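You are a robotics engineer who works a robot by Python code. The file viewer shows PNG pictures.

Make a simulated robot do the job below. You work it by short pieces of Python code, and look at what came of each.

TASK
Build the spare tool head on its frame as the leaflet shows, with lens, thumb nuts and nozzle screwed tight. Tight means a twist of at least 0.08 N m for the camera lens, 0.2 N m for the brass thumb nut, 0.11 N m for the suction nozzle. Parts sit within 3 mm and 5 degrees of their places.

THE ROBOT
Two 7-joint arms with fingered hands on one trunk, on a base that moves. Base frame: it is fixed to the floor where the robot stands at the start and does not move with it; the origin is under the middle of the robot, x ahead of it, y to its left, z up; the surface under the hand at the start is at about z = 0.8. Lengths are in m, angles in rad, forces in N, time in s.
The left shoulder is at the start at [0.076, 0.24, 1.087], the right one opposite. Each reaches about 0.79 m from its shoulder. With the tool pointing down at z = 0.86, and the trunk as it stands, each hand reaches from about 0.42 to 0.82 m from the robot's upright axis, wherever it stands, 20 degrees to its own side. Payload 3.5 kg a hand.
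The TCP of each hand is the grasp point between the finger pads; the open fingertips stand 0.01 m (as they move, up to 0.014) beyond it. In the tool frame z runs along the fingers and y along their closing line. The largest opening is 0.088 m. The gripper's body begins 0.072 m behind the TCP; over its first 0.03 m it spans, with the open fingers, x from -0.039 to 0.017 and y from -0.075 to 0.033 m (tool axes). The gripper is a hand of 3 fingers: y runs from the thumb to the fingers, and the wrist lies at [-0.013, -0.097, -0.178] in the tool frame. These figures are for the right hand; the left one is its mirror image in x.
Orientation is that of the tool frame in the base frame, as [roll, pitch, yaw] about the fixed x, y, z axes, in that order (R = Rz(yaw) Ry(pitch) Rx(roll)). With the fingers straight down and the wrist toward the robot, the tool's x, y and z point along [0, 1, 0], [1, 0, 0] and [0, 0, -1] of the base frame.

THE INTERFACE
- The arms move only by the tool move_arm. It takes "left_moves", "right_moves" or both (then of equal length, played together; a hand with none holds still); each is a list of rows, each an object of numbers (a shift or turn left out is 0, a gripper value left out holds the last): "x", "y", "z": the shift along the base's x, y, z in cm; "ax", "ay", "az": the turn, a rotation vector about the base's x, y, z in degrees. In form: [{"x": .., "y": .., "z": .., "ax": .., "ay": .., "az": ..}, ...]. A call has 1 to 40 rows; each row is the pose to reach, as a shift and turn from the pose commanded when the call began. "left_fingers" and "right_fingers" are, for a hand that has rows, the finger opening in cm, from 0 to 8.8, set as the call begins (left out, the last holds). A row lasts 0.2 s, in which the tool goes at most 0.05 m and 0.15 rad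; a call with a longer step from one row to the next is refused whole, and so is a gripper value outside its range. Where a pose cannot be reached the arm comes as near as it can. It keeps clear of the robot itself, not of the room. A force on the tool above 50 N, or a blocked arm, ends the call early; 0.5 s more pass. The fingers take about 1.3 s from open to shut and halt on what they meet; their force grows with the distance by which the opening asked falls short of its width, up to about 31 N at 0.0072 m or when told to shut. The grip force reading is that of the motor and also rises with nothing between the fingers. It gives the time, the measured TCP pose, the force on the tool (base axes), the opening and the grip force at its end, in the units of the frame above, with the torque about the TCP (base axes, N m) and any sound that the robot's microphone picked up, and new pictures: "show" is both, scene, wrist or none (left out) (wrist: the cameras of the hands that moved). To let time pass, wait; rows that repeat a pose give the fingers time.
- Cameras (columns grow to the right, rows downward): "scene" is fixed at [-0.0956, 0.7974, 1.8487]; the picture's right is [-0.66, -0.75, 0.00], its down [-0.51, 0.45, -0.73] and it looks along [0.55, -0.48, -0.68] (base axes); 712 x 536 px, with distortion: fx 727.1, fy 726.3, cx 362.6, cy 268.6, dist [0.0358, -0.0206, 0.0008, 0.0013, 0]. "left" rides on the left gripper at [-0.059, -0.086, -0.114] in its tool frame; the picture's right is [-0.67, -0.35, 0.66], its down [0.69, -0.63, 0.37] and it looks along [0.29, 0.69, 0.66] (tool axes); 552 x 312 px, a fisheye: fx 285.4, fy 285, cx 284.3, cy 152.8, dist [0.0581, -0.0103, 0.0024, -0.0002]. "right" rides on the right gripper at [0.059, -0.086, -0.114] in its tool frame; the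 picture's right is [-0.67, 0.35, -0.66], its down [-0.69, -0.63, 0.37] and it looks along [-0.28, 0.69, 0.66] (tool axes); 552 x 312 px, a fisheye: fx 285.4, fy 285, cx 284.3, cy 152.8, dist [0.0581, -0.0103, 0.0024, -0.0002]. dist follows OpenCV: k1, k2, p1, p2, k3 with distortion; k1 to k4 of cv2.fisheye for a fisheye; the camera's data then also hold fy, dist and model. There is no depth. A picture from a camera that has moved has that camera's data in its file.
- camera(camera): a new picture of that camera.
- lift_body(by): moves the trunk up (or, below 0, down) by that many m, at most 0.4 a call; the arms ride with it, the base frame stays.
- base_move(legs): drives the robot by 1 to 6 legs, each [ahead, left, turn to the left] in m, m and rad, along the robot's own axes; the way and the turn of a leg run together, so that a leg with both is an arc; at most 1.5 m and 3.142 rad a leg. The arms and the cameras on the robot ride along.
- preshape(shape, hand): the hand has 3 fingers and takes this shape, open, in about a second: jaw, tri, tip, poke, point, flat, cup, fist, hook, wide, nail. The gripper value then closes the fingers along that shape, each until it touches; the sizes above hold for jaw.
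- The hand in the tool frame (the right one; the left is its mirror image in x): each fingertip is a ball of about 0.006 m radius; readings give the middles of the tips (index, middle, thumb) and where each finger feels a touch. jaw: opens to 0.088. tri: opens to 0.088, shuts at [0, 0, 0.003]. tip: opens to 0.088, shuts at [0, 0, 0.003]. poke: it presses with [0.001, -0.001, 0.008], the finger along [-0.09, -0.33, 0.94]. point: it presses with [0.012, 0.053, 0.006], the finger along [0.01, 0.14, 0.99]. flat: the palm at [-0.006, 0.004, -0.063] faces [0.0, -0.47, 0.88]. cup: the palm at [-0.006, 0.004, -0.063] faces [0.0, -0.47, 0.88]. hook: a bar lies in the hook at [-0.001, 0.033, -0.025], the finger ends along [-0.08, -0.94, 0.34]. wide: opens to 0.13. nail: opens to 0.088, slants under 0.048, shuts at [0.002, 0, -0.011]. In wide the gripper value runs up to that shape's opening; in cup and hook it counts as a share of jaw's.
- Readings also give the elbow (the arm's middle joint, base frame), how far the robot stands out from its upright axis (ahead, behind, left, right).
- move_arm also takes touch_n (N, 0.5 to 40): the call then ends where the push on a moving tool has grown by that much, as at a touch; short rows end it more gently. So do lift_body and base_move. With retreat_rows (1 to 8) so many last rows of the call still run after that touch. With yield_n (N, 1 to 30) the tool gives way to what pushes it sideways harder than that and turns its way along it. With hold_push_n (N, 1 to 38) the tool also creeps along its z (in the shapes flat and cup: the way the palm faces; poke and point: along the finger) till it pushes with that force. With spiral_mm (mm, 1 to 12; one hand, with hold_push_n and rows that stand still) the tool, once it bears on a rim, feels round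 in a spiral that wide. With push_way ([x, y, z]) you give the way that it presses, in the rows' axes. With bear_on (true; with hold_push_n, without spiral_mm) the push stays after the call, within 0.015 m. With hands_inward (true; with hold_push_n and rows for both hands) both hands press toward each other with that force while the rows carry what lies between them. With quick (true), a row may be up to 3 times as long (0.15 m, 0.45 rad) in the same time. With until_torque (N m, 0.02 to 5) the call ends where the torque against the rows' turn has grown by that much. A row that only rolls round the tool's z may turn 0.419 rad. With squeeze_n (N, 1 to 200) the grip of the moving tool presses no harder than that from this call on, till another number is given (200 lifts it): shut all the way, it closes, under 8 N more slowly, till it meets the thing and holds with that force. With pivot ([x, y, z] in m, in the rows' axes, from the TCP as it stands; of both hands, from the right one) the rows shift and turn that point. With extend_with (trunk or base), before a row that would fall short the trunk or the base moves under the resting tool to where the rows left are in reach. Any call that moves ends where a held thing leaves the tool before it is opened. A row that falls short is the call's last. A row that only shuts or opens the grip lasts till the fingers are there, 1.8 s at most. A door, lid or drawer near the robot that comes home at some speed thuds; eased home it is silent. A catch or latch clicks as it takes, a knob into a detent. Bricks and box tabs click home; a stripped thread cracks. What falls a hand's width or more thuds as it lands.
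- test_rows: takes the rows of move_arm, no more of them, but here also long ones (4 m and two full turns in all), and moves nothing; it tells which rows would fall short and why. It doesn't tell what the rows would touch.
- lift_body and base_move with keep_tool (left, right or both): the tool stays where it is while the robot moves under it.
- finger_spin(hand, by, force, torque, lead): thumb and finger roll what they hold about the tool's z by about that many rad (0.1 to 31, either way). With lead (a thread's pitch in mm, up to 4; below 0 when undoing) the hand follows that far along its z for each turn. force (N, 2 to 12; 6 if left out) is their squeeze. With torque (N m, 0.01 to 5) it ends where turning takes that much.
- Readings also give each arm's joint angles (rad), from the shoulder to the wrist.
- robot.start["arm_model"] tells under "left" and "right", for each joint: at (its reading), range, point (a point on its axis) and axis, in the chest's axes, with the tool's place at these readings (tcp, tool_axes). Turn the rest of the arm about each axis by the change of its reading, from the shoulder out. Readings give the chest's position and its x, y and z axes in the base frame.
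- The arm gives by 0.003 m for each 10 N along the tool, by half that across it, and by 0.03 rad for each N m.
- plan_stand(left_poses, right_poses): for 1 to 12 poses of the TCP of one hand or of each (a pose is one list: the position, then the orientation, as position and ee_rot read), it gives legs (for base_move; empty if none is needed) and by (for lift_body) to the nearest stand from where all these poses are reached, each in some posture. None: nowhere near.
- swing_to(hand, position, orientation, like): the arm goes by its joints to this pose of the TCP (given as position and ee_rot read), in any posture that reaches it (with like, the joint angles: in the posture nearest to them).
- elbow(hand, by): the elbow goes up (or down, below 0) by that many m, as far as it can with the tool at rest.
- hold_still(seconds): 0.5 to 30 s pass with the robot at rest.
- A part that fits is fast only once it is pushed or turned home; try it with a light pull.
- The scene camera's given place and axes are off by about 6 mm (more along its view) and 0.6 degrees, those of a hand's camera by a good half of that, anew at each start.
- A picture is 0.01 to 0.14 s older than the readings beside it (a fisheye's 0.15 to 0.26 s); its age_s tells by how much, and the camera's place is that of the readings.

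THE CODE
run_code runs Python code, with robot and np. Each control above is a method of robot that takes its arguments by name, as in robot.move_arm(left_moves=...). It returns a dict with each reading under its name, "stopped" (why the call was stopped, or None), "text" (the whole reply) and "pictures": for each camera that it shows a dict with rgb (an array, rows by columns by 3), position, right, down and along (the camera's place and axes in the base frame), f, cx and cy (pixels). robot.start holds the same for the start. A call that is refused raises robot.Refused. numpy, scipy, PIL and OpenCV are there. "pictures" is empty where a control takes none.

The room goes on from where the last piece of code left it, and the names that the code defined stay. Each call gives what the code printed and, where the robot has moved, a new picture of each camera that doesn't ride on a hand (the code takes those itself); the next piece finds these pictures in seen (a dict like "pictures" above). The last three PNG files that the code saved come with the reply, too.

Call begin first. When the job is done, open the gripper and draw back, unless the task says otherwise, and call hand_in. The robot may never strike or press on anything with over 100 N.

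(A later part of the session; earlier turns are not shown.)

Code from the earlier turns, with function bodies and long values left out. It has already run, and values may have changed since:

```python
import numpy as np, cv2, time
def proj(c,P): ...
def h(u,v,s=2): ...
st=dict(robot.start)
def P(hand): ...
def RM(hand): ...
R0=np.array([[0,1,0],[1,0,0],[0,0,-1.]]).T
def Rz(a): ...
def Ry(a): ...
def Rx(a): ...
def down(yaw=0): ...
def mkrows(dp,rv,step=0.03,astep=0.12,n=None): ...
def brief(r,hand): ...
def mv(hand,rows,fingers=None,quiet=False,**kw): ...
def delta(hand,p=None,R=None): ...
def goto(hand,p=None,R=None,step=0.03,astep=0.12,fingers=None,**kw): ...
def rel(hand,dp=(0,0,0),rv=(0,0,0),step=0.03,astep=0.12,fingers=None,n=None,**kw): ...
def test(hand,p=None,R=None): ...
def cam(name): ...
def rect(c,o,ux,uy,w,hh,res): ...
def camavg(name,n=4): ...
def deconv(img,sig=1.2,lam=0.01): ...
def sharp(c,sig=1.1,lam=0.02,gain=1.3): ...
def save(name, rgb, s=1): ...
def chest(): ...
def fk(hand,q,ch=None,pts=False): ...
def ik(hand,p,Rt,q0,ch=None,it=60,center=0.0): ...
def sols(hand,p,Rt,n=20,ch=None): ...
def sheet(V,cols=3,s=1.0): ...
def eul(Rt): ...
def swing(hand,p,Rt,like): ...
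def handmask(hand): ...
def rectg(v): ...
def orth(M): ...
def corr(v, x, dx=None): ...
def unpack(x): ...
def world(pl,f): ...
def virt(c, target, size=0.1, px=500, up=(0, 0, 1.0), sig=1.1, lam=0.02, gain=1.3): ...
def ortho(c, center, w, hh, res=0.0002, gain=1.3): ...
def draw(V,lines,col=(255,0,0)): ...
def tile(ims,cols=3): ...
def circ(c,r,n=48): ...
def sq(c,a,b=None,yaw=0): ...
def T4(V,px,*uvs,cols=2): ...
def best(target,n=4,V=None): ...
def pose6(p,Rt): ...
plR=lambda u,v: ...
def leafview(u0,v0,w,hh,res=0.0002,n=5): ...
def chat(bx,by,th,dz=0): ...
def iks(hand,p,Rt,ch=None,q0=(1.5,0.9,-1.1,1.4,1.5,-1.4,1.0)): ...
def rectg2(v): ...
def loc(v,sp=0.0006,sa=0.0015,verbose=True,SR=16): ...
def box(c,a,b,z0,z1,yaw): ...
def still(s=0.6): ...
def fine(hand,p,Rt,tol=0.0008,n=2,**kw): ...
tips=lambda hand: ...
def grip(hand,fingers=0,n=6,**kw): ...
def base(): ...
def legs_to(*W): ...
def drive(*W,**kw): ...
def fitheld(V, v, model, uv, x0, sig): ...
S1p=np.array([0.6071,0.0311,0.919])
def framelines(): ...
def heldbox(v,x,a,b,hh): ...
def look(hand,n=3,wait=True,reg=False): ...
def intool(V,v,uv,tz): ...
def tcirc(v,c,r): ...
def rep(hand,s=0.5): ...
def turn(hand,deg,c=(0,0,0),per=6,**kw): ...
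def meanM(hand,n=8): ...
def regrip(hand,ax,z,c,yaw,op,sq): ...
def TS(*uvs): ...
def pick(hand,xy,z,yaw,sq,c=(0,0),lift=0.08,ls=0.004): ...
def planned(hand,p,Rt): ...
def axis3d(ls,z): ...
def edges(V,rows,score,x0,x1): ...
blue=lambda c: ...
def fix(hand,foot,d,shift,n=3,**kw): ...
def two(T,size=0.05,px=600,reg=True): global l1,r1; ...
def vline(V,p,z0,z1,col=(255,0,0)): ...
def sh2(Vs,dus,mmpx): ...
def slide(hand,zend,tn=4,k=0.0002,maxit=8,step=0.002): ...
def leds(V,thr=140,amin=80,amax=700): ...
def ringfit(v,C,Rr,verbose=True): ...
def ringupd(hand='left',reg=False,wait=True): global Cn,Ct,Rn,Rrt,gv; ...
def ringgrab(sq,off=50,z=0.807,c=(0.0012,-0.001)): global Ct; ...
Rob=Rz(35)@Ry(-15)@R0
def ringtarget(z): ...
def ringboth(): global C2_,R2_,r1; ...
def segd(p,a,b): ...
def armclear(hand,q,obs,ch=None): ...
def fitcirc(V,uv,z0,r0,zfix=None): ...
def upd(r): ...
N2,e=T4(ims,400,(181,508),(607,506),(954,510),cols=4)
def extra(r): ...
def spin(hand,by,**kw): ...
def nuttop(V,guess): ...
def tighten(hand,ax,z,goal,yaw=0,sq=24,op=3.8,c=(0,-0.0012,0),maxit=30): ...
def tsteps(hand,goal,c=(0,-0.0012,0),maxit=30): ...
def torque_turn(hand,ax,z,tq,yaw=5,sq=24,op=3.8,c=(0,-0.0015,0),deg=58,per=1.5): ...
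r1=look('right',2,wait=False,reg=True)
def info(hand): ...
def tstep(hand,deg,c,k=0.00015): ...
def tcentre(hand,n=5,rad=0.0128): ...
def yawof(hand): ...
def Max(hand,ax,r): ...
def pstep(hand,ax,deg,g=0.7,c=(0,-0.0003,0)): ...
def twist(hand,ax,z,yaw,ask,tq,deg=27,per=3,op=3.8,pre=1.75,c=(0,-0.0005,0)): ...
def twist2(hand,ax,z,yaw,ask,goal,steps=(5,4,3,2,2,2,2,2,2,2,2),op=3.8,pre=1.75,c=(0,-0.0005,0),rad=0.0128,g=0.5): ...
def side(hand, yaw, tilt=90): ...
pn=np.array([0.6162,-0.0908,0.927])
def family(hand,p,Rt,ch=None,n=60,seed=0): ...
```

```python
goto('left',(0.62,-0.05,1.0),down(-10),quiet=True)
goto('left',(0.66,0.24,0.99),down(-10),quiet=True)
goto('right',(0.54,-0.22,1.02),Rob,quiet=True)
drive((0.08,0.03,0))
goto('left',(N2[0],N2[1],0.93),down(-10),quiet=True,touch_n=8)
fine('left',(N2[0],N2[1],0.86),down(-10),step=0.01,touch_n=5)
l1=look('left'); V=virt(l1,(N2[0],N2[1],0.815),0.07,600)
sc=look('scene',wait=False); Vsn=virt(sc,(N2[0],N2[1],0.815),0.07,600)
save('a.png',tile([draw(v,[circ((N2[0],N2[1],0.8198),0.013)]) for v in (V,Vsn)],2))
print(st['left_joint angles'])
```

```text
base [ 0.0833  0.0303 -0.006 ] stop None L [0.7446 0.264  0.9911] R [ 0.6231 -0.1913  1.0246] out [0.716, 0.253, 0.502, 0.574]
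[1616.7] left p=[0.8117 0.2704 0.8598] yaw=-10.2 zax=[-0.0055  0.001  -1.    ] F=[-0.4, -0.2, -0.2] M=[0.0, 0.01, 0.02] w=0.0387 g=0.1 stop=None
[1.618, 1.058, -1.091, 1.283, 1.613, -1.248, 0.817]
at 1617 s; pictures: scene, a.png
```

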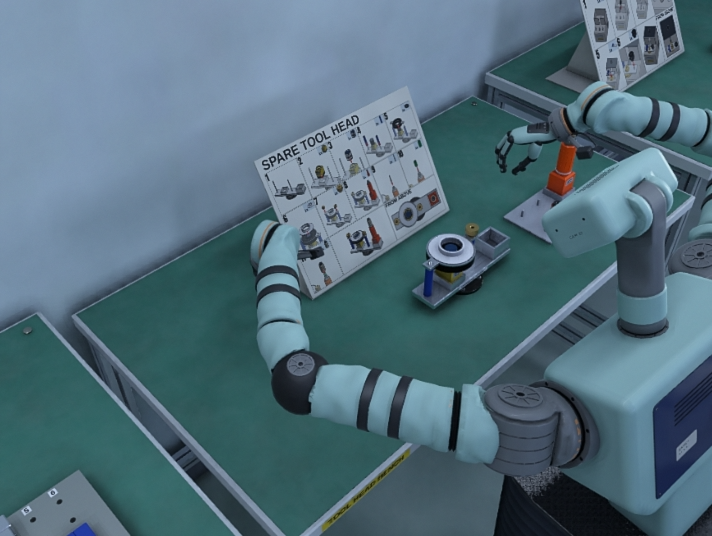

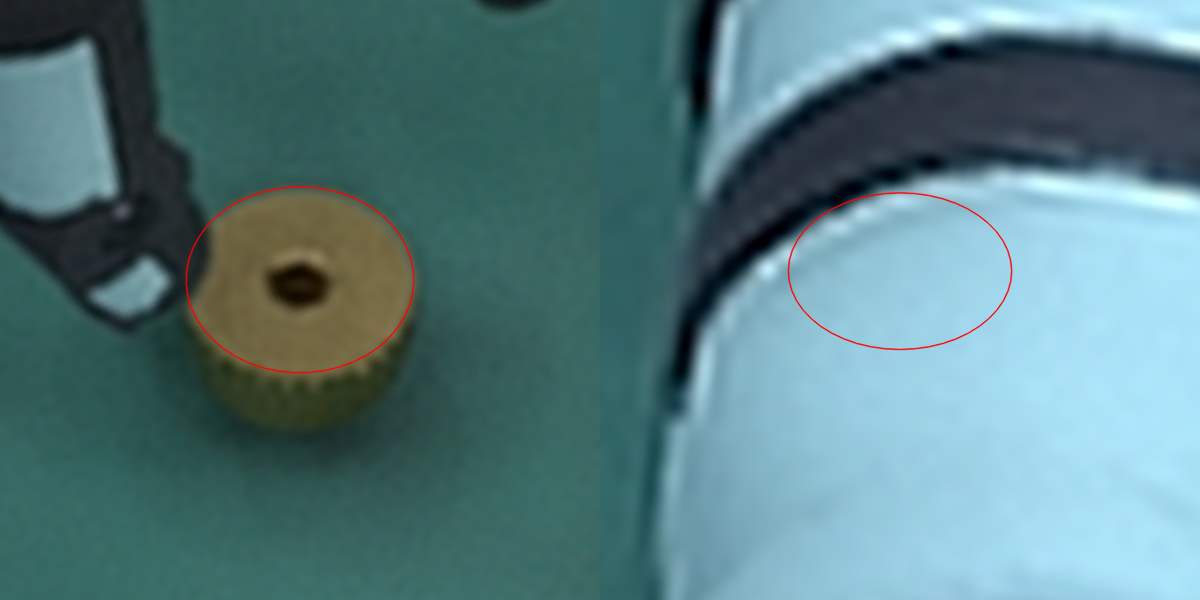

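```python
pk=pick('left',N2,0.816,-10,9,c=(0,-0.001)); 
if pk is not None:
    tcentre('left',3)
    rel('left',(0,0,0.02),step=0.004,quiet=True); rel('left',(0,0,0.05),step=0.01,quiet=True); rep('left'); tcentre('left',3)
    l1=look('left'); V=virt(l1,P('left'),0.07,600); save('a.png',V['rgb'])
```

```text
left p=[0.8124 0.27   0.8146] yaw=-9.7 tilt=[0.0052 0.0032] F=[-0.1, 0.7, -0.3] Fm=[-0.06, 0.17, -0.21] M=[-0.02, 0.0, 0.0] w=0.0197 g=8.7
  touch [[-0.0071, 0.0097, 0.0027], [0.0061, 0.0109, 0.0028], [0.0005, -0.0142, 0.0016]]
  touch [[-5.9, 10.3, 3.1], [6.0, 10.8, 2.8], [-0.1, -14.0, 1.9]] c [ 0.5 -0.9] world [0.8116 0.2707] | tips c [-0.5 -1.3 16.3] [0.8111 0.2697] F [-0.2, -0.08, 0.06] g 9.2
  left p=[0.8123 0.2716 0.8864] yaw=-9.7 tilt=[0.0052 0.0032] F=[-0.4, -1.1, -0.5] Fm=[0.04, -0.09, -0.67] M=[0.0, 0.03, -0.03] w=0.0187 g=8.9
  touch [[-5.8, 10.1, 2.4], [7.2, 10.4, 3.9], [-0.2, -13.8, 2.1]] c [ 0.9 -0.9] world [0.8117 0.2727] | tips c [ 0.3 -1.  16.5] [0.8114 0.2721] F [0.21, -0.01, -0.55] g 9.0
at 1632 s; pictures: scene, a.png
```

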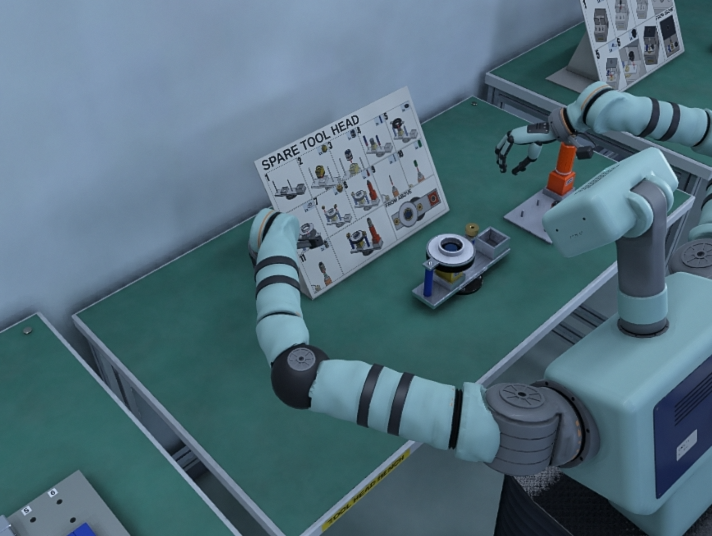

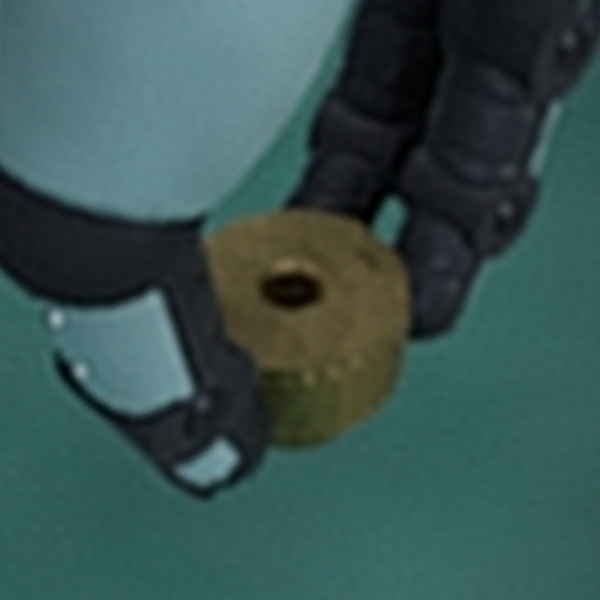

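```python
goto('left',(0.76,0.27,0.97),down(-10),step=0.015,quiet=True)
goto('left',(0.66,0.20,0.99),down(-10),step=0.02,quiet=True)
for b in ((0,0,0),(0.08,0.03,0),(0.04,-0.05,0),(0.02,0,-10)):
    print(b)
    for yaw in (0,-70):
        print('  ',yaw,iks('left',(S1p[0],S1p[1],0.935),down(yaw),chat(*b),st['left_joint angles']))
    print('  R',iks('right',(0.585,-0.09,0.99),Rob,chat(*b),st['right_joint angles']))
print(planned('right',(0.585,-0.09,0.99),Rob)['position'],planned('left',(S1p[0],S1p[1],0.935),down(0))['position'],planned('left',(S1p[0],S1p[1],0.935),down(-70))['position'])
```

```text
(0, 0, 0)
   0 (array([ 2.02,  0.83, -1.33,  1.7 ,  1.72, -1.72,  1.89]), np.float64(0.0), np.float64(0.82), array([0.41, 0.31, 1.1 ]))
   -70 (array([ 1.63,  0.76, -0.75,  1.46,  2.04, -1.63,  0.27]), np.float64(0.0), np.float64(0.83), array([0.42, 0.33, 1.  ]))
  R (array([ 1.71,  1.17, -0.93,  1.97,  1.61, -1.27,  1.03]), np.float64(0.0), np.float64(0.54), array([ 0.36, -0.43,  1.06]))
(0.08, 0.03, 0)
   0 (array([ 2.19,  0.82, -1.46,  1.94,  1.82, -1.75,  2.19]), np.float64(0.0), np.float64(0.57), array([0.48, 0.33, 1.14]))
   -70 (array([ 1.7 ,  0.87, -0.91,  1.8 ,  1.99, -1.46,  0.51]), np.float64(0.0), np.float64(0.71), array([0.49, 0.38, 1.03]))
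  R (array([ 1.67,  1.41, -0.85,  2.29,  1.67, -1.27,  1.17]), np.float64(0.0), np.float64(0.22), array([ 0.38, -0.44,  1.07]))
(0.04, -0.05, 0)
   0 (array([ 2.03,  1.04, -1.36,  1.96,  1.75, -1.71,  1.95]), np.float64(0.0), np.float64(0.56), array([0.43, 0.32, 1.11]))
   -70 (array([ 1.57,  0.99, -0.78,  1.7 ,  2.12, -1.55,  0.29]), np.float64(0.0), np.float64(0.74), array([0.43, 0.34, 1.01]))
  R (array([ 1.81,  1.09, -0.99,  2.08,  1.55, -1.38,  1.3 ]), np.float64(0.0), np.float64(0.43), array([ 0.41, -0.45,  1.07]))
(0.02, 0, -10)
   0 (array([ 2.04,  1.14, -1.4 ,  1.99,  1.78, -1.75,  2.05]), np.float64(0.0), np.float64(0.53), array([0.45, 0.32, 1.12]))
   -70 (array([ 1.53,  1.14, -0.78,  1.77,  2.09, -1.48,  0.36]), np.float64(0.0), np.float64(0.74), array([0.45, 0.36, 1.02]))
  R (array([ 1.79,  0.91, -0.95,  1.86,  1.58, -1.3 ,  1.01]), np.float64(0.0), np.float64(0.65), array([ 0.35, -0.42,  1.05]))
[ 0.459  -0.1062  1.0776] [ 0.5211 -0.0279  1.0487] [0.5222 0.0917 1.0487]
at 1635 s; pictures: scene
```

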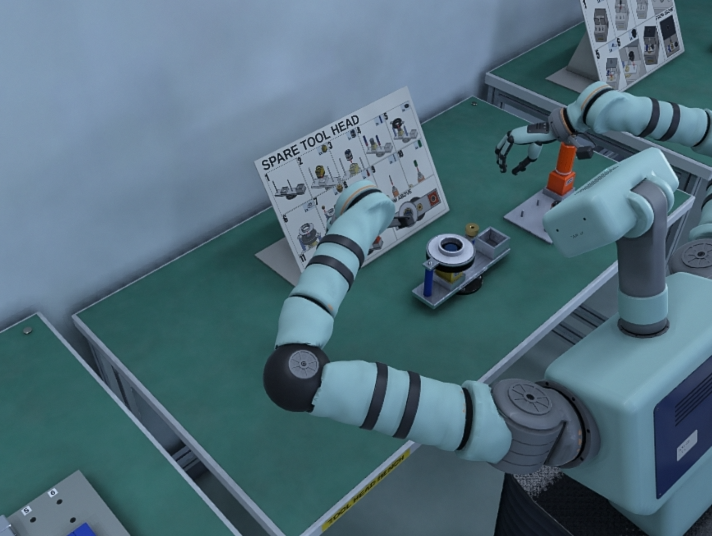

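```python
drive((0.0,-0.02,0))
Rob2=Rz(55)@Ry(-25)@R0; pob2=np.array([0.645,-0.10,0.99])
c=planned('right',pob2,Rob2); print(c['position'],proj(c,np.array([[S1p[0],S1p[1],0.925],pob2])), iks('right',pob2,Rob2,None,st['right_joint angles']))
test('right',pob2,Rob2)
```

```text
base [-0.0006 -0.0195 -0.008 ] stop None L [0.5771 0.1518 0.9908] R [ 0.5398 -0.2404  1.0247] out [0.625, 0.253, 0.505, 0.574]
[ 0.5244 -0.1694  1.0567] [[139.2228 103.0493]
 [274.776  204.9185]] (array([ 1.46,  0.95, -0.6 ,  1.62,  1.81, -1.14,  0.23]), np.float64(0.0), np.float64(0.89), array([ 0.38, -0.42,  0.98]))
every row is in reach
right fingertips at the last pose, as now bent (base frame): [[0.646, -0.087, 0.991], [0.658, -0.095, 0.991], [0.639, -0.108, 0.982]]
at 1638 s; pictures: scene
```

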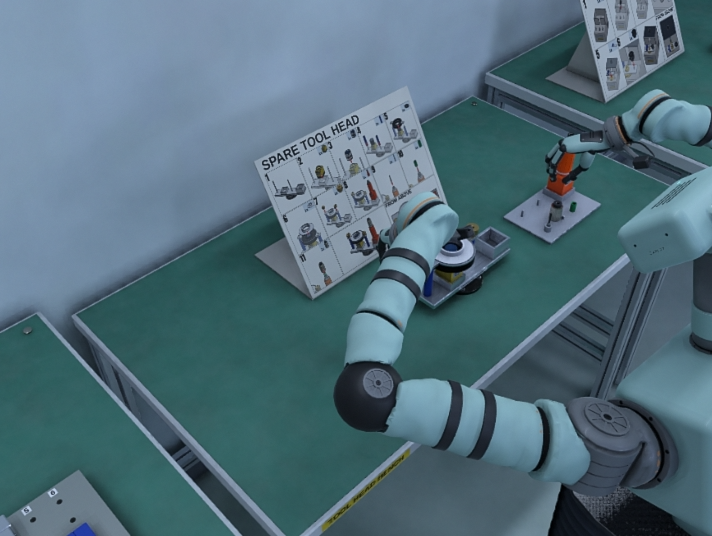

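```python
goto('right',pob2,Rob2,quiet=True,touch_n=10)
nc2=np.array([0.0003,-0.001,0])
Rt=down(-10); ph=np.array([S1p[0],S1p[1],0.950])-Rt@nc2
goto('left',ph+[0,0,0.03],Rt,step=0.02,quiet=True)
fine('left',ph,Rt,step=0.006,touch_n=3)
Ts=np.array([S1p[0],S1p[1],0.93])
Vs=two(Ts,0.06,600,reg=False)
save('a.png',tile([vline(V,S1p,0.90,0.96) for V in Vs],2)); save('b.png',r1['rgb'],2)
print(st['left_joint angles'])
```

```text
[1652.5] left p=[0.6087 0.0302 0.9479] yaw=-10.0 zax=[-0.0008 -0.0009 -1.    ] F=[-0.5, 0.5, 0.0] M=[0.03, 0.02, 0.04] w=0.0183 g=9.7 stop=None
   > left_touch: [[-0.0061, 0.0091, 0.0032], [0.0069, 0.0109, 0.0029], [0.0007, -0.0135, 0.0015]]
[1.95, 0.915, -1.208, 1.738, 1.719, -1.669, 1.63]
at 1653 s; pictures: scene, a.png, b.png
```

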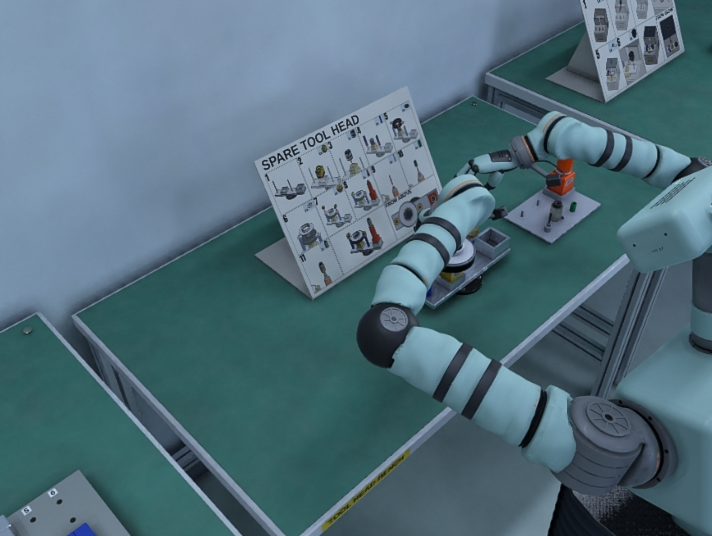

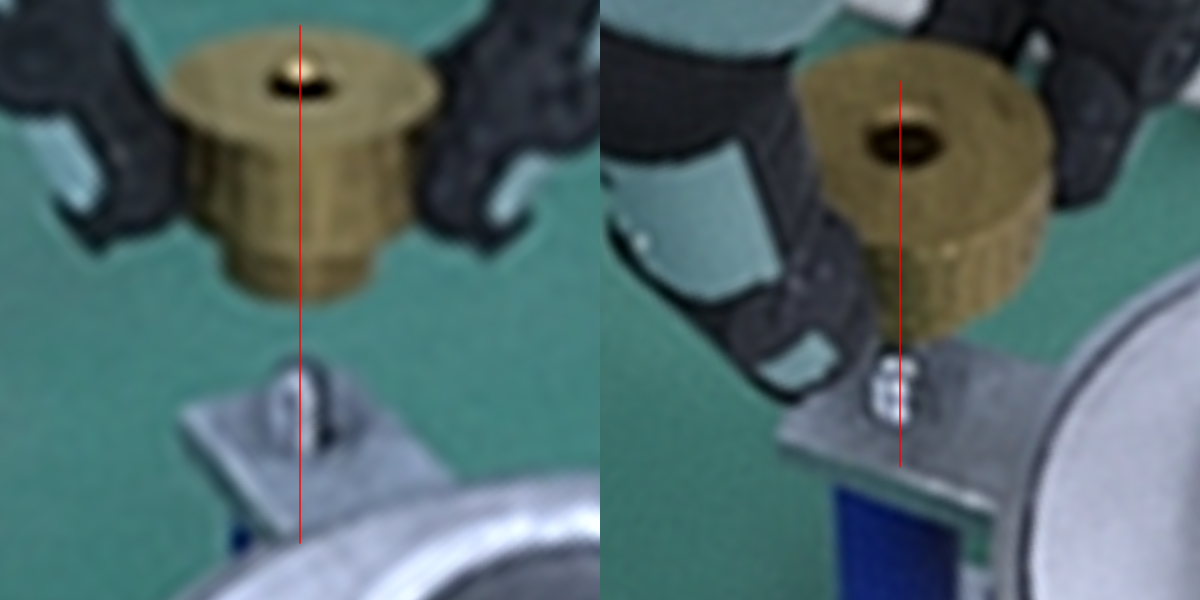

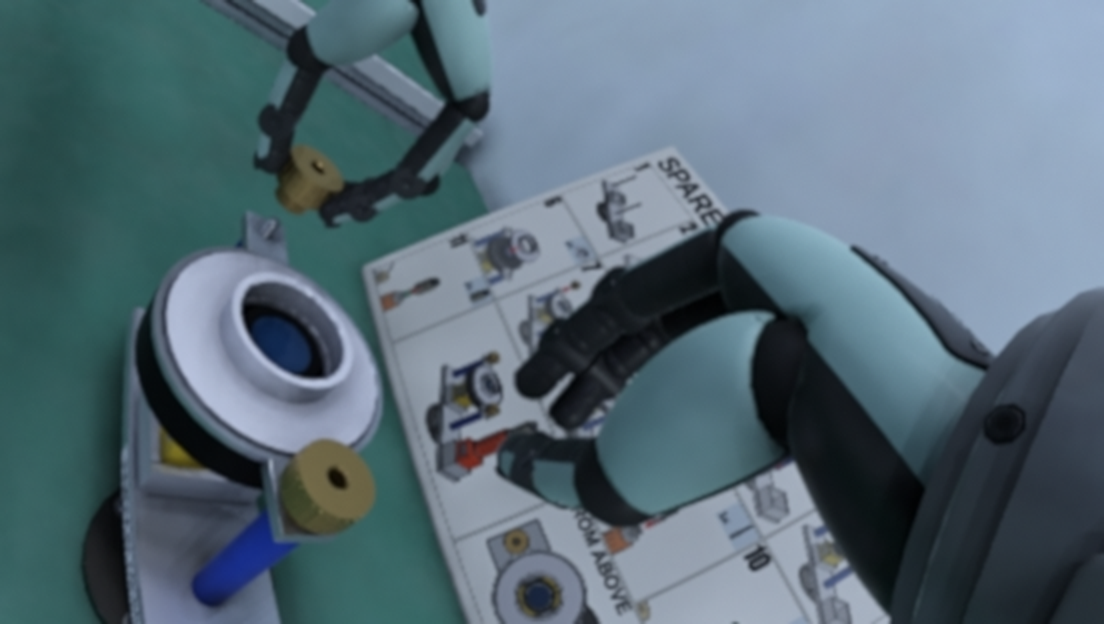

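```python
d=sh2(Vs,[-1,-6],0.1); print(d)
d=np.clip(d,-0.0007,0.0007)
r=rel('left',(d[0],d[1],-0.009),step=0.001,touch_n=2,quiet=True); rep('left')
Vs=two(Ts,0.06,600,reg=False)
save('a.png',tile([vline(V,S1p,0.90,0.96) for V in Vs],2))
```

```text
[0.0002 0.0008 0.    ]
  left p=[0.6066 0.0319 0.9414] yaw=-10.0 tilt=[-0.0008 -0.0009] F=[-0.5, -0.4, -1.1] Fm=[0.04, -0.12, -0.84] M=[0.0, 0.04, 0.02] w=0.0182 g=6.7
at 1657 s; pictures: scene, a.png
```

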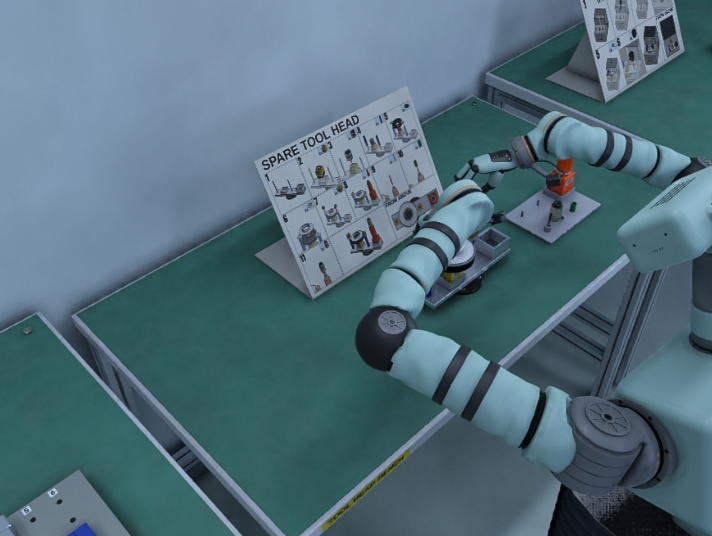

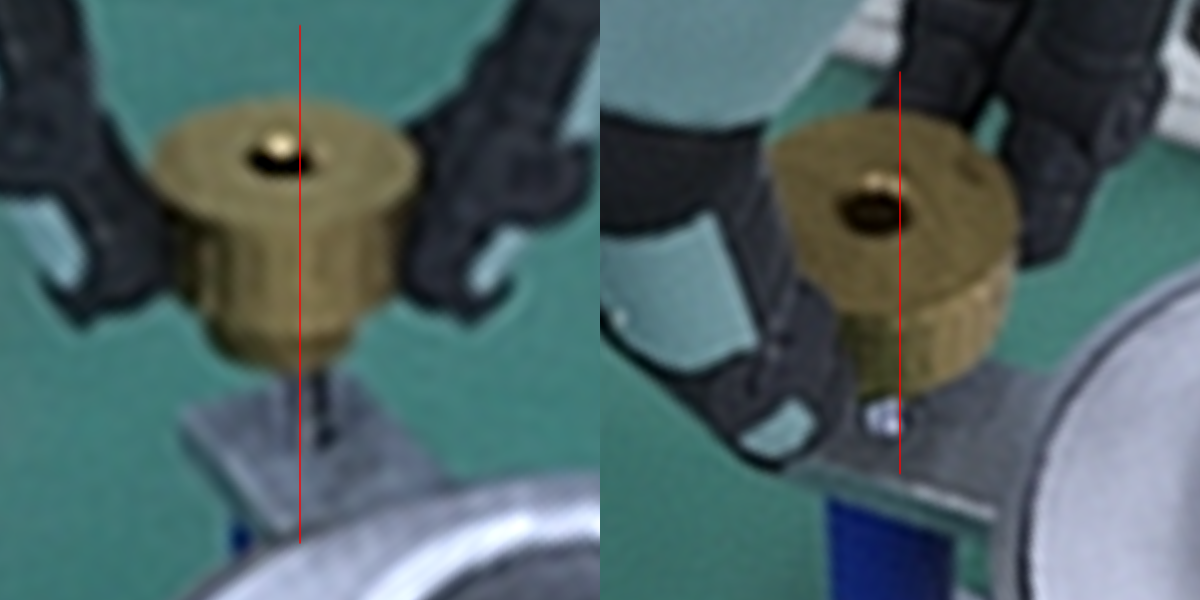

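```python
d=sh2(Vs,[18,13],0.1); print(d)
tgt=P('left')+d; 
fine('left',tgt,Rt,tol=0.0005,n=3)
Vs=two(Ts,0.06,600,reg=False)
save('a.png',tile([vline(V,S1p,0.90,0.96) for V in Vs],2)); print(tgt)
```

```text
[ 0.0017 -0.0007  0.    ]
[1660.8] left p=[0.6087 0.0335 0.942 ] yaw=-10.1 zax=[ 0.0046 -0.0059 -1.    ] F=[-0.8, 0.5, -0.5] M=[0.02, 0.02, 0.02] w=0.0192 g=6.3 stop=None
   > left_touch: [[-0.0057, 0.011, 0.0041], [0.0063, 0.0098, 0.0028], [0.0004, -0.0145, 0.0018]]
[0.6083 0.0312 0.9415]
at 1661 s; pictures: scene, a.png
```

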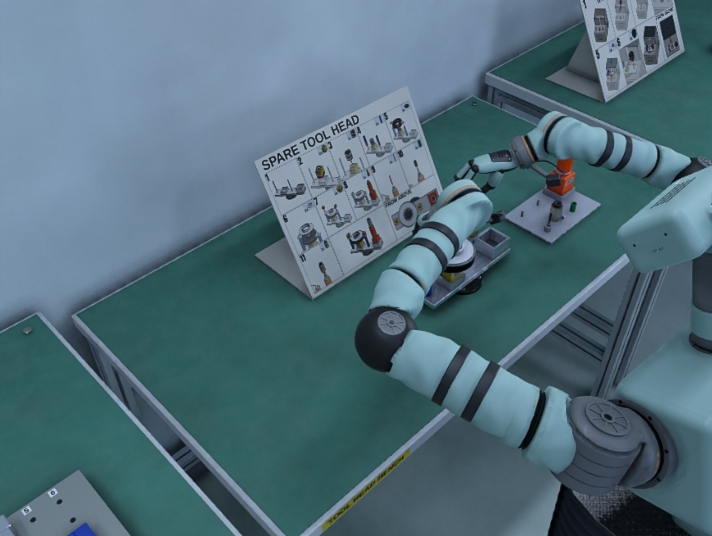

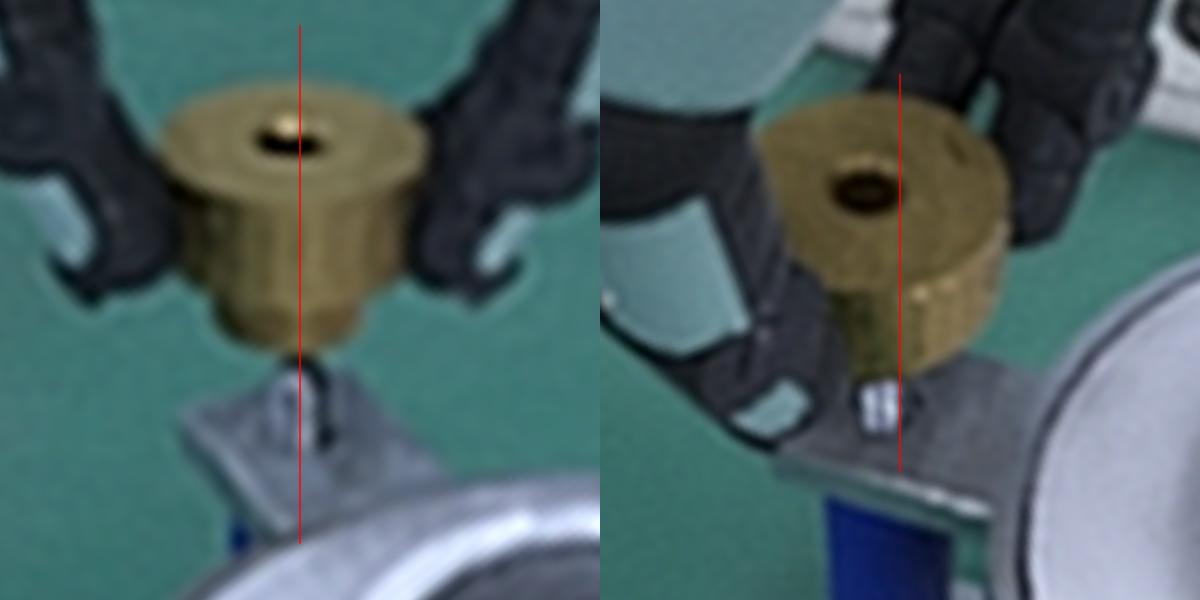

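```python
d=sh2(Vs,[8,18],0.1); tgt=P('left')+d; print(d,tgt)
for i in range(5):
    e=tgt-P('left'); e[2]=0
    if np.linalg.norm(e)<0.0007: break
    rel('left',e*0.6,n=2,quiet=True); still(0.6); print(P('left'))
Vs=two(Ts,0.06,600,reg=False)
save('a.png',tile([vline(V,S1p,0.90,0.96) for V in Vs],2)); print(P('left'))
```

```text
[ 0.0001 -0.0019  0.    ] [0.6088 0.0316 0.942 ]
[0.6083 0.0308 0.9424]
[0.6088 0.0307 0.9427]
[0.6104 0.031  0.9426]
[0.6088 0.0315 0.9419]
[0.6088 0.0315 0.9419]
at 1667 s; pictures: scene, a.png
```

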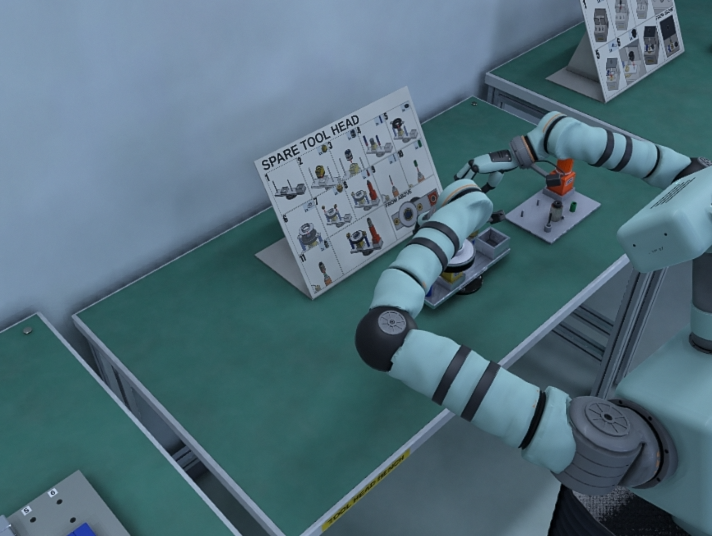

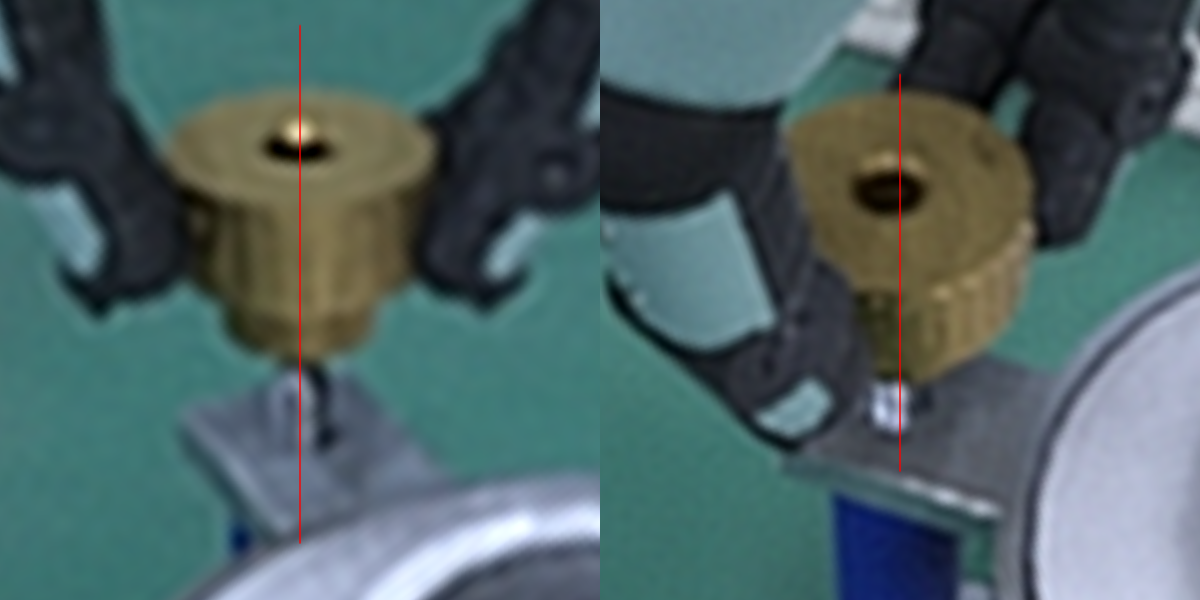

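```python
def lower(hand,xy,zend,dz=0.002,tn=2,g=0.5,fz0=None,fmax=1.5,verbose=True,maxit=40):
    if fz0 is None: fz0=still(0.8)[hand+'_mean force'][2]
    for i in range(maxit):
        p=P(hand)
        if p[2]<zend+0.0005: return 'end'
        e=(np.array(xy[:2])-p[:2])*g
        r=rel(hand,(e[0],e[1],-min(dz,p[2]-zend)),n=2,touch_n=tn,quiet=True); s=r['stopped']
        r=still(0.6); F=np.array(r[hand+'_mean force'])
        if verbose: print('   ',P(hand),F,s)
        if F[2]-fz0>fmax or np.hypot(*F[:2])>3.5: return 'touch'
    return 'maxit'
xy2=np.array([0.6087,0.0312])
print(lower('left',xy2,0.930))
Vs=two(Ts,0.06,600,reg=False)
save('a.png',tile([vline(V,S1p,0.90,0.96) for V in Vs],2))
```

```text
[0.6098 0.0327 0.9405] [-0.25 -0.16 -0.82] None
    [0.6093 0.0313 0.9387] [ 0.17  0.24 -0.01] None
    [0.609  0.0314 0.9364] [-0.02 -0.3  -0.49] None
    [0.6084 0.031  0.9346] [ 1.17  1.84 -1.85] stopped in row 2 (left hand): the force on the tool changed by as much as was asked; the commanded pose now lies on the row's line, as far along as the tool got
    [0.6075 0.0317 0.9329] [1.96 2.42 1.57] None
touch
at 1675 s; pictures: scene, a.png
```

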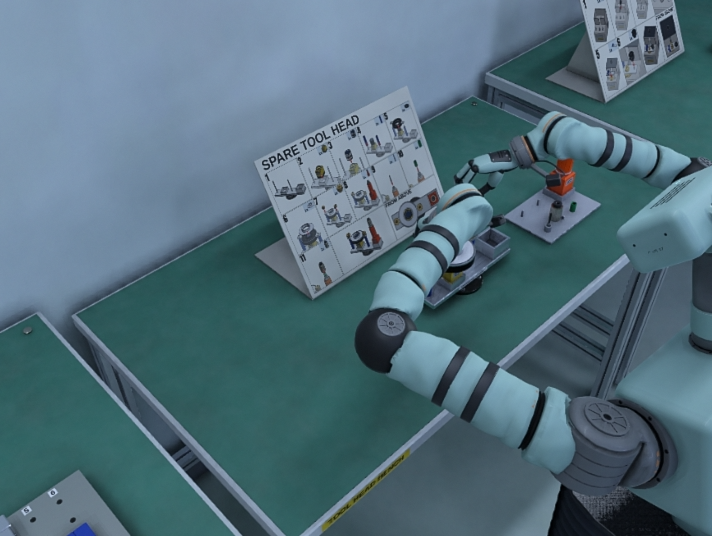

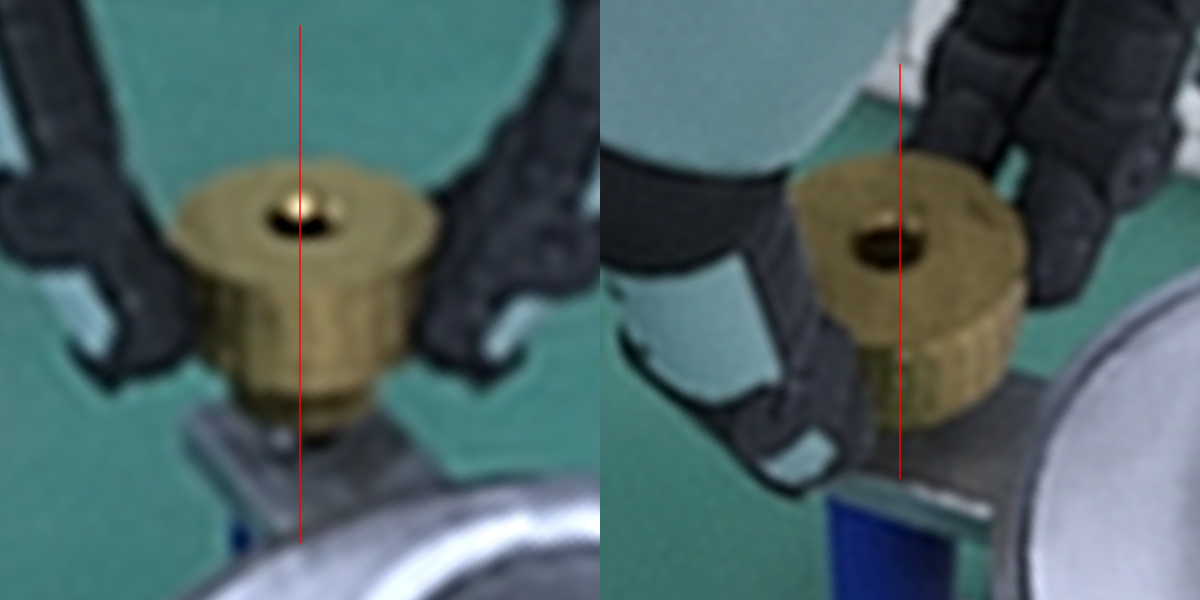

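```python
rel('left',(0.0004,0.0005,0),n=2,quiet=True)
mv('left',[dict(x=0)]*5,hold_push_n=3,quiet=True); rep('left')
r=turn('left',-65,nc2,per=4,hold_push_n=3,until_torque=0.1); rep('left')
z0=P('left')[2]
r=rel('left',(0,0,0.003),step=0.0007,touch_n=3,quiet=True); print(r['stopped']); rep('left')
Vs=two(Ts,0.06,600,reg=False)
save('a.png',tile([vline(V,S1p,0.90,0.96) for V in Vs],2))
```

```text
left p=[0.6073 0.0322 0.9327] yaw=-10.1 tilt=[ 0.0046 -0.0059] F=[1.4, -1.7, 3.8] Fm=[1.81, -2.18, 3.32] M=[-0.04, -0.02, 0.0] w=0.019 g=8.8
turn -65 M [-0.02, -0.03, 0.01] F [-1.1, -0.3, 3.1] stop None []
  left p=[0.6066 0.0313 0.9323] yaw=-75.4 tilt=[-0.002  -0.0042] F=[-0.6, 0.2, 4.4] Fm=[-1.8, -0.16, 3.23] M=[-0.02, -0.01, 0.05] w=0.0177 g=8.8
stopped in row 5 (left hand): the force on the tool changed by as much as was asked; the commanded pose now lies on the row's line, as far along as the tool got
  left p=[0.6062 0.0309 0.9328] yaw=-75.3 tilt=[-0.0049 -0.005 ] F=[-0.9, 0.5, 0.4] Fm=[-1.76, 0.41, 0.79] M=[0.03, -0.02, 0.06] w=0.0174 g=9.2
at 1685 s; pictures: scene, a.png
```

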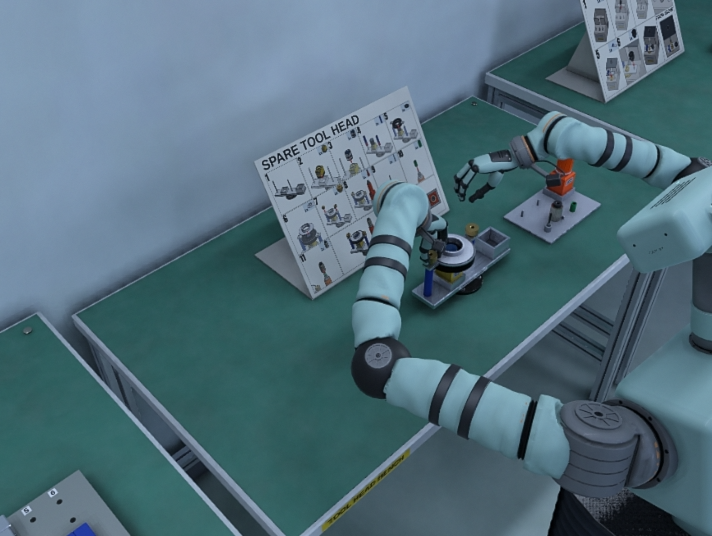

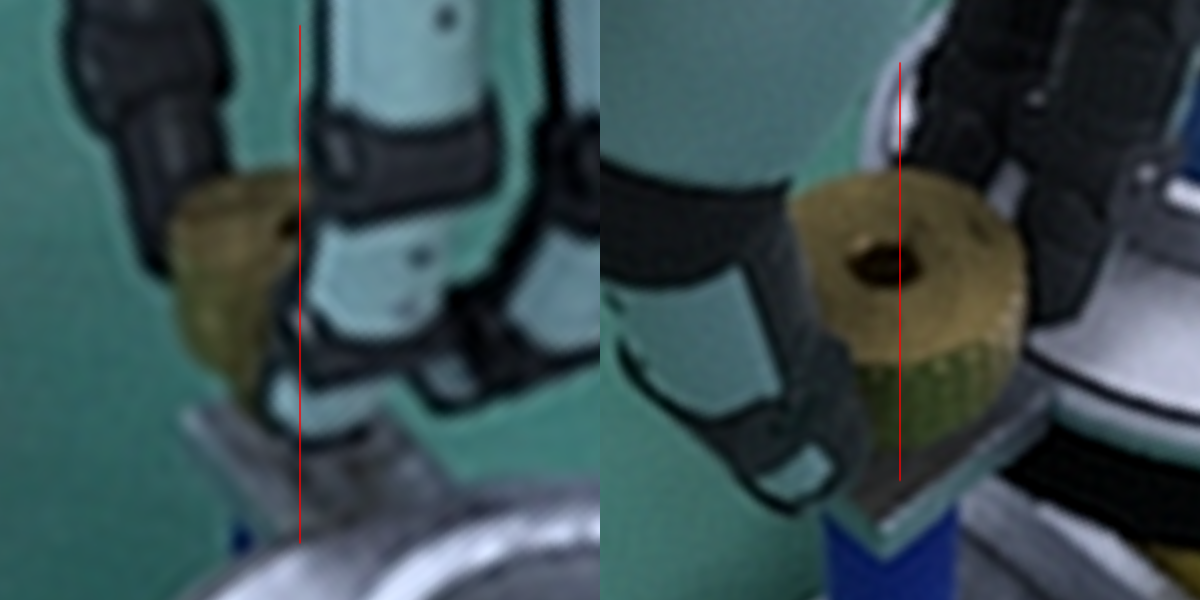

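```python
r=rel('left',(0,0,0.003),step=0.0007,touch_n=3,quiet=True); print(r['stopped']); rep('left')
```

```text
stopped in row 3 (left hand): the force on the tool changed by as much as was asked; the commanded pose now lies on the row's line, as far along as the tool got
  left p=[0.606  0.0307 0.9349] yaw=-75.3 tilt=[-0.0056 -0.0062] F=[-2.6, -0.3, -2.3] Fm=[-2.62, -0.77, -1.55] M=[-0.02, 0.03, 0.0] w=0.0172 g=9.0
at 1686 s; pictures: scene
```

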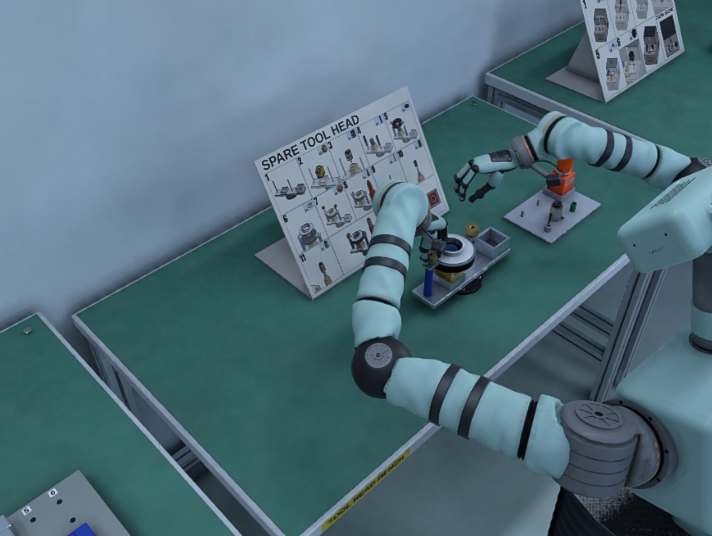

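```python
rel('left',(-0.0003,0,-0.001),n=2,quiet=True)
mv('left',[dict(x=0)]*6,hold_push_n=3,quiet=True); rep('left')
w,w2=tcentre('left',3); NB=(w+w2)/2
mv('left',[dict(x=0)]*4,hold_push_n=1,quiet=True)
grip('left',3.6,n=4,quiet=True); rep('left')
goto('left',np.r_[NB,0.9335]-down(-10)@nc2,down(-10),astep=0.1,quiet=True); rep('left')
Vs=two(Ts,0.06,600,reg=False)
save('a.png',tile([vline(V,S1p,0.90,0.96) for V in Vs],2))
```

```text
left p=[0.6054 0.0311 0.9336] yaw=-75.3 tilt=[-0.0032 -0.0035] F=[-1.3, -0.8, 2.2] Fm=[-1.33, -1.08, 1.99] M=[-0.01, 0.01, 0.03] w=0.0176 g=9.4
  touch [[-6.1, 10.2, 2.6], [7.0, 11.1, 4.1], [1.1, -14.1, 2.5]] c [ 1.2 -0.7] world [0.6064 0.0321] | tips c [ 1.6 -0.8 16.9] [0.6067 0.0323] F [-1.47, -0.84, 2.2] g 9.0
  left p=[0.6067 0.0317 0.9338] yaw=-75.3 tilt=[-0.0032 -0.0035] F=[0.1, 0.1, 0.5] Fm=[0.22, -0.08, 0.29] M=[0.0, -0.03, -0.02] w=0.0358 g=0.0
  left p=[0.6073 0.0308 0.9319] yaw=-9.9 tilt=[-0.0006  0.0001] F=[-0.2, 0.1, 0.6] Fm=[-0.33, 0.0, -0.26] M=[0.01, 0.02, 0.02] w=0.0358 g=0.1
at 1698 s; pictures: scene, a.png
```

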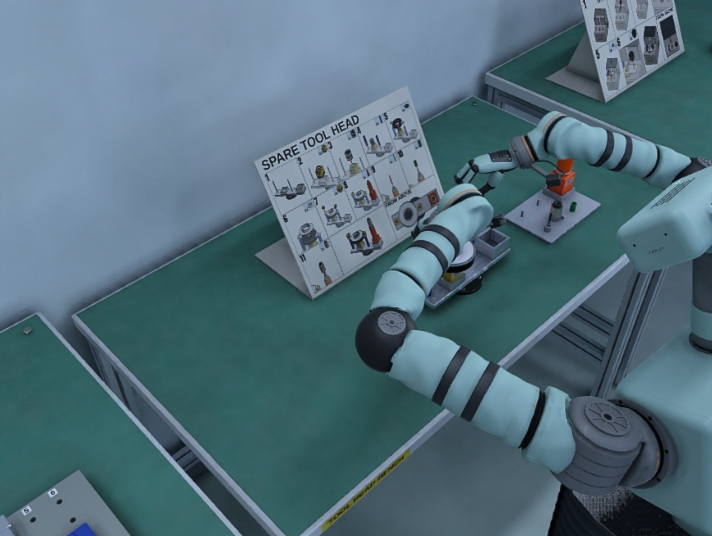

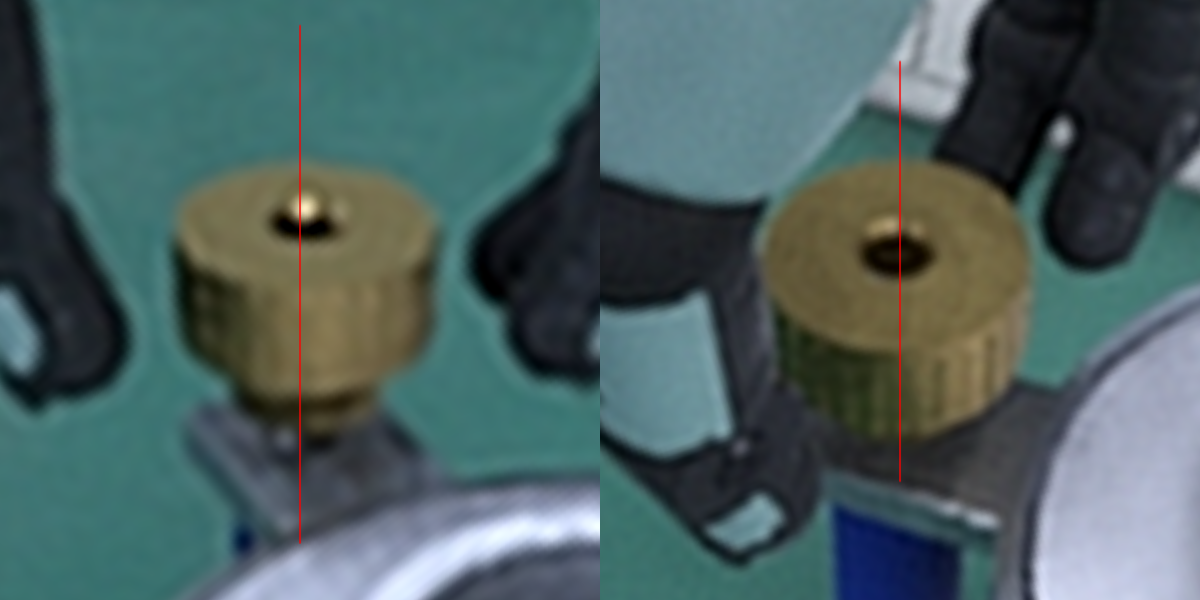

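```python
NB=np.array([0.6069,0.0318])
fine('left',np.r_[NB,0.9335]-down(-10)@nc2,down(-10))
grip('left',0,n=8,squeeze_n=8,quiet=True); tcentre('left',2)
mv('left',[dict(x=0)]*4,hold_push_n=3,quiet=True)
r=turn('left',-65,nc2,per=4,hold_push_n=3,until_torque=0.1); rep('left')
r=rel('left',(0,0,0.005),step=0.0007,touch_n=7,quiet=True); print(r['stopped']); rep('left')
```

```text
[1701.3] left p=[0.6085 0.0321 0.9354] yaw=-9.9 zax=[-0.0004  0.0011 -1.    ] F=[-0.6, 0.2, -0.3] M=[0.02, -0.01, 0.01] w=0.0358 g=0.1 stop=None
  touch [[-4.8, 10.8, 2.9], [6.2, 11.3, 2.9], [-0.1, -12.7, 2.3]] c [ 1.4 -0.3] world [0.6085 0.0335] | tips c [ 0.6 -0.1 17. ] [0.6086 0.0327] F [0.36, 0.18, 0.28] g 8.2
turn -65 M [-0.02, 0.02, 0.05] F [1.7, 1.6, 2.7] stop None []
  left p=[0.6068 0.0314 0.9323] yaw=-75.0 tilt=[-0.0051 -0.0041] F=[1.9, 1.4, 2.5] Fm=[1.06, 1.59, 1.88] M=[0.01, 0.0, 0.02] w=0.0209 g=7.8
None
  left p=[0.6078 0.0328 0.9342] yaw=-75.0 tilt=[-0.0051 -0.0041] F=[0.2, -0.2, -2.5] Fm=[0.8, -0.07, -3.54] M=[-0.01, 0.01, 0.0] w=0.0194 g=8.3
at 1713 s; pictures: scene
```

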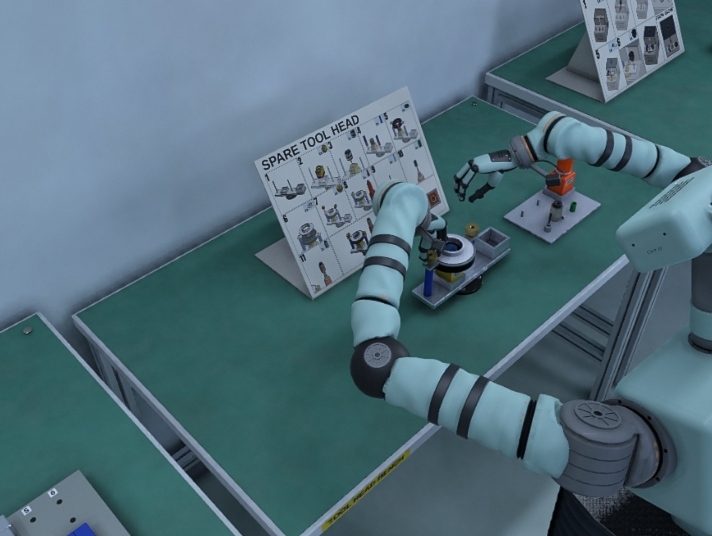

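```python
rel('left',(0,0,-0.002),n=2,quiet=True)
grip('left',3.8,n=4,quiet=True)
rel('left',(0,0,0.03),step=0.008,quiet=True)
upd(robot.preshape(shape='tip',hand='left')); grip('left',3.8,n=5,quiet=True)
NB=np.array([0.6078,0.0323])
goto('left',np.r_[NB,0.962],down(-10),astep=0.1,quiet=True); still()
fine('left',np.r_[NB,0.9345],down(-10),step=0.005,touch_n=3,n=3)
r=spin('left',9,force=6,torque=0.1,lead=1.2)
Vs=two(Ts,0.06,600,reg=False)
save('a.png',tile([vline(V,S1p,0.90,0.96) for V in Vs],2))
```

```text
[1727.6] left p=[0.6064 0.0315 0.9333] yaw=-9.9 zax=[ 0.0032  0.0035 -1.    ] F=[-0.7, -0.2, -0.5] M=[0.0, 0.0, -0.01] w=0.0393 g=0.1 stop=None
spin 9 dt 32.8 stop None ['fingers rolled: 9.006', 'strokes: 15']
  left p=[0.6064 0.0321 0.9316] yaw=-9.9 tilt=[0.0032 0.0035] F=[0.7, -1.1, 0.0] Fm=[0.41, 0.35, 0.09] M=[-0.01, -0.02, -0.01] w=0.0315 g=0.1
at 1762 s; pictures: scene, a.png
```

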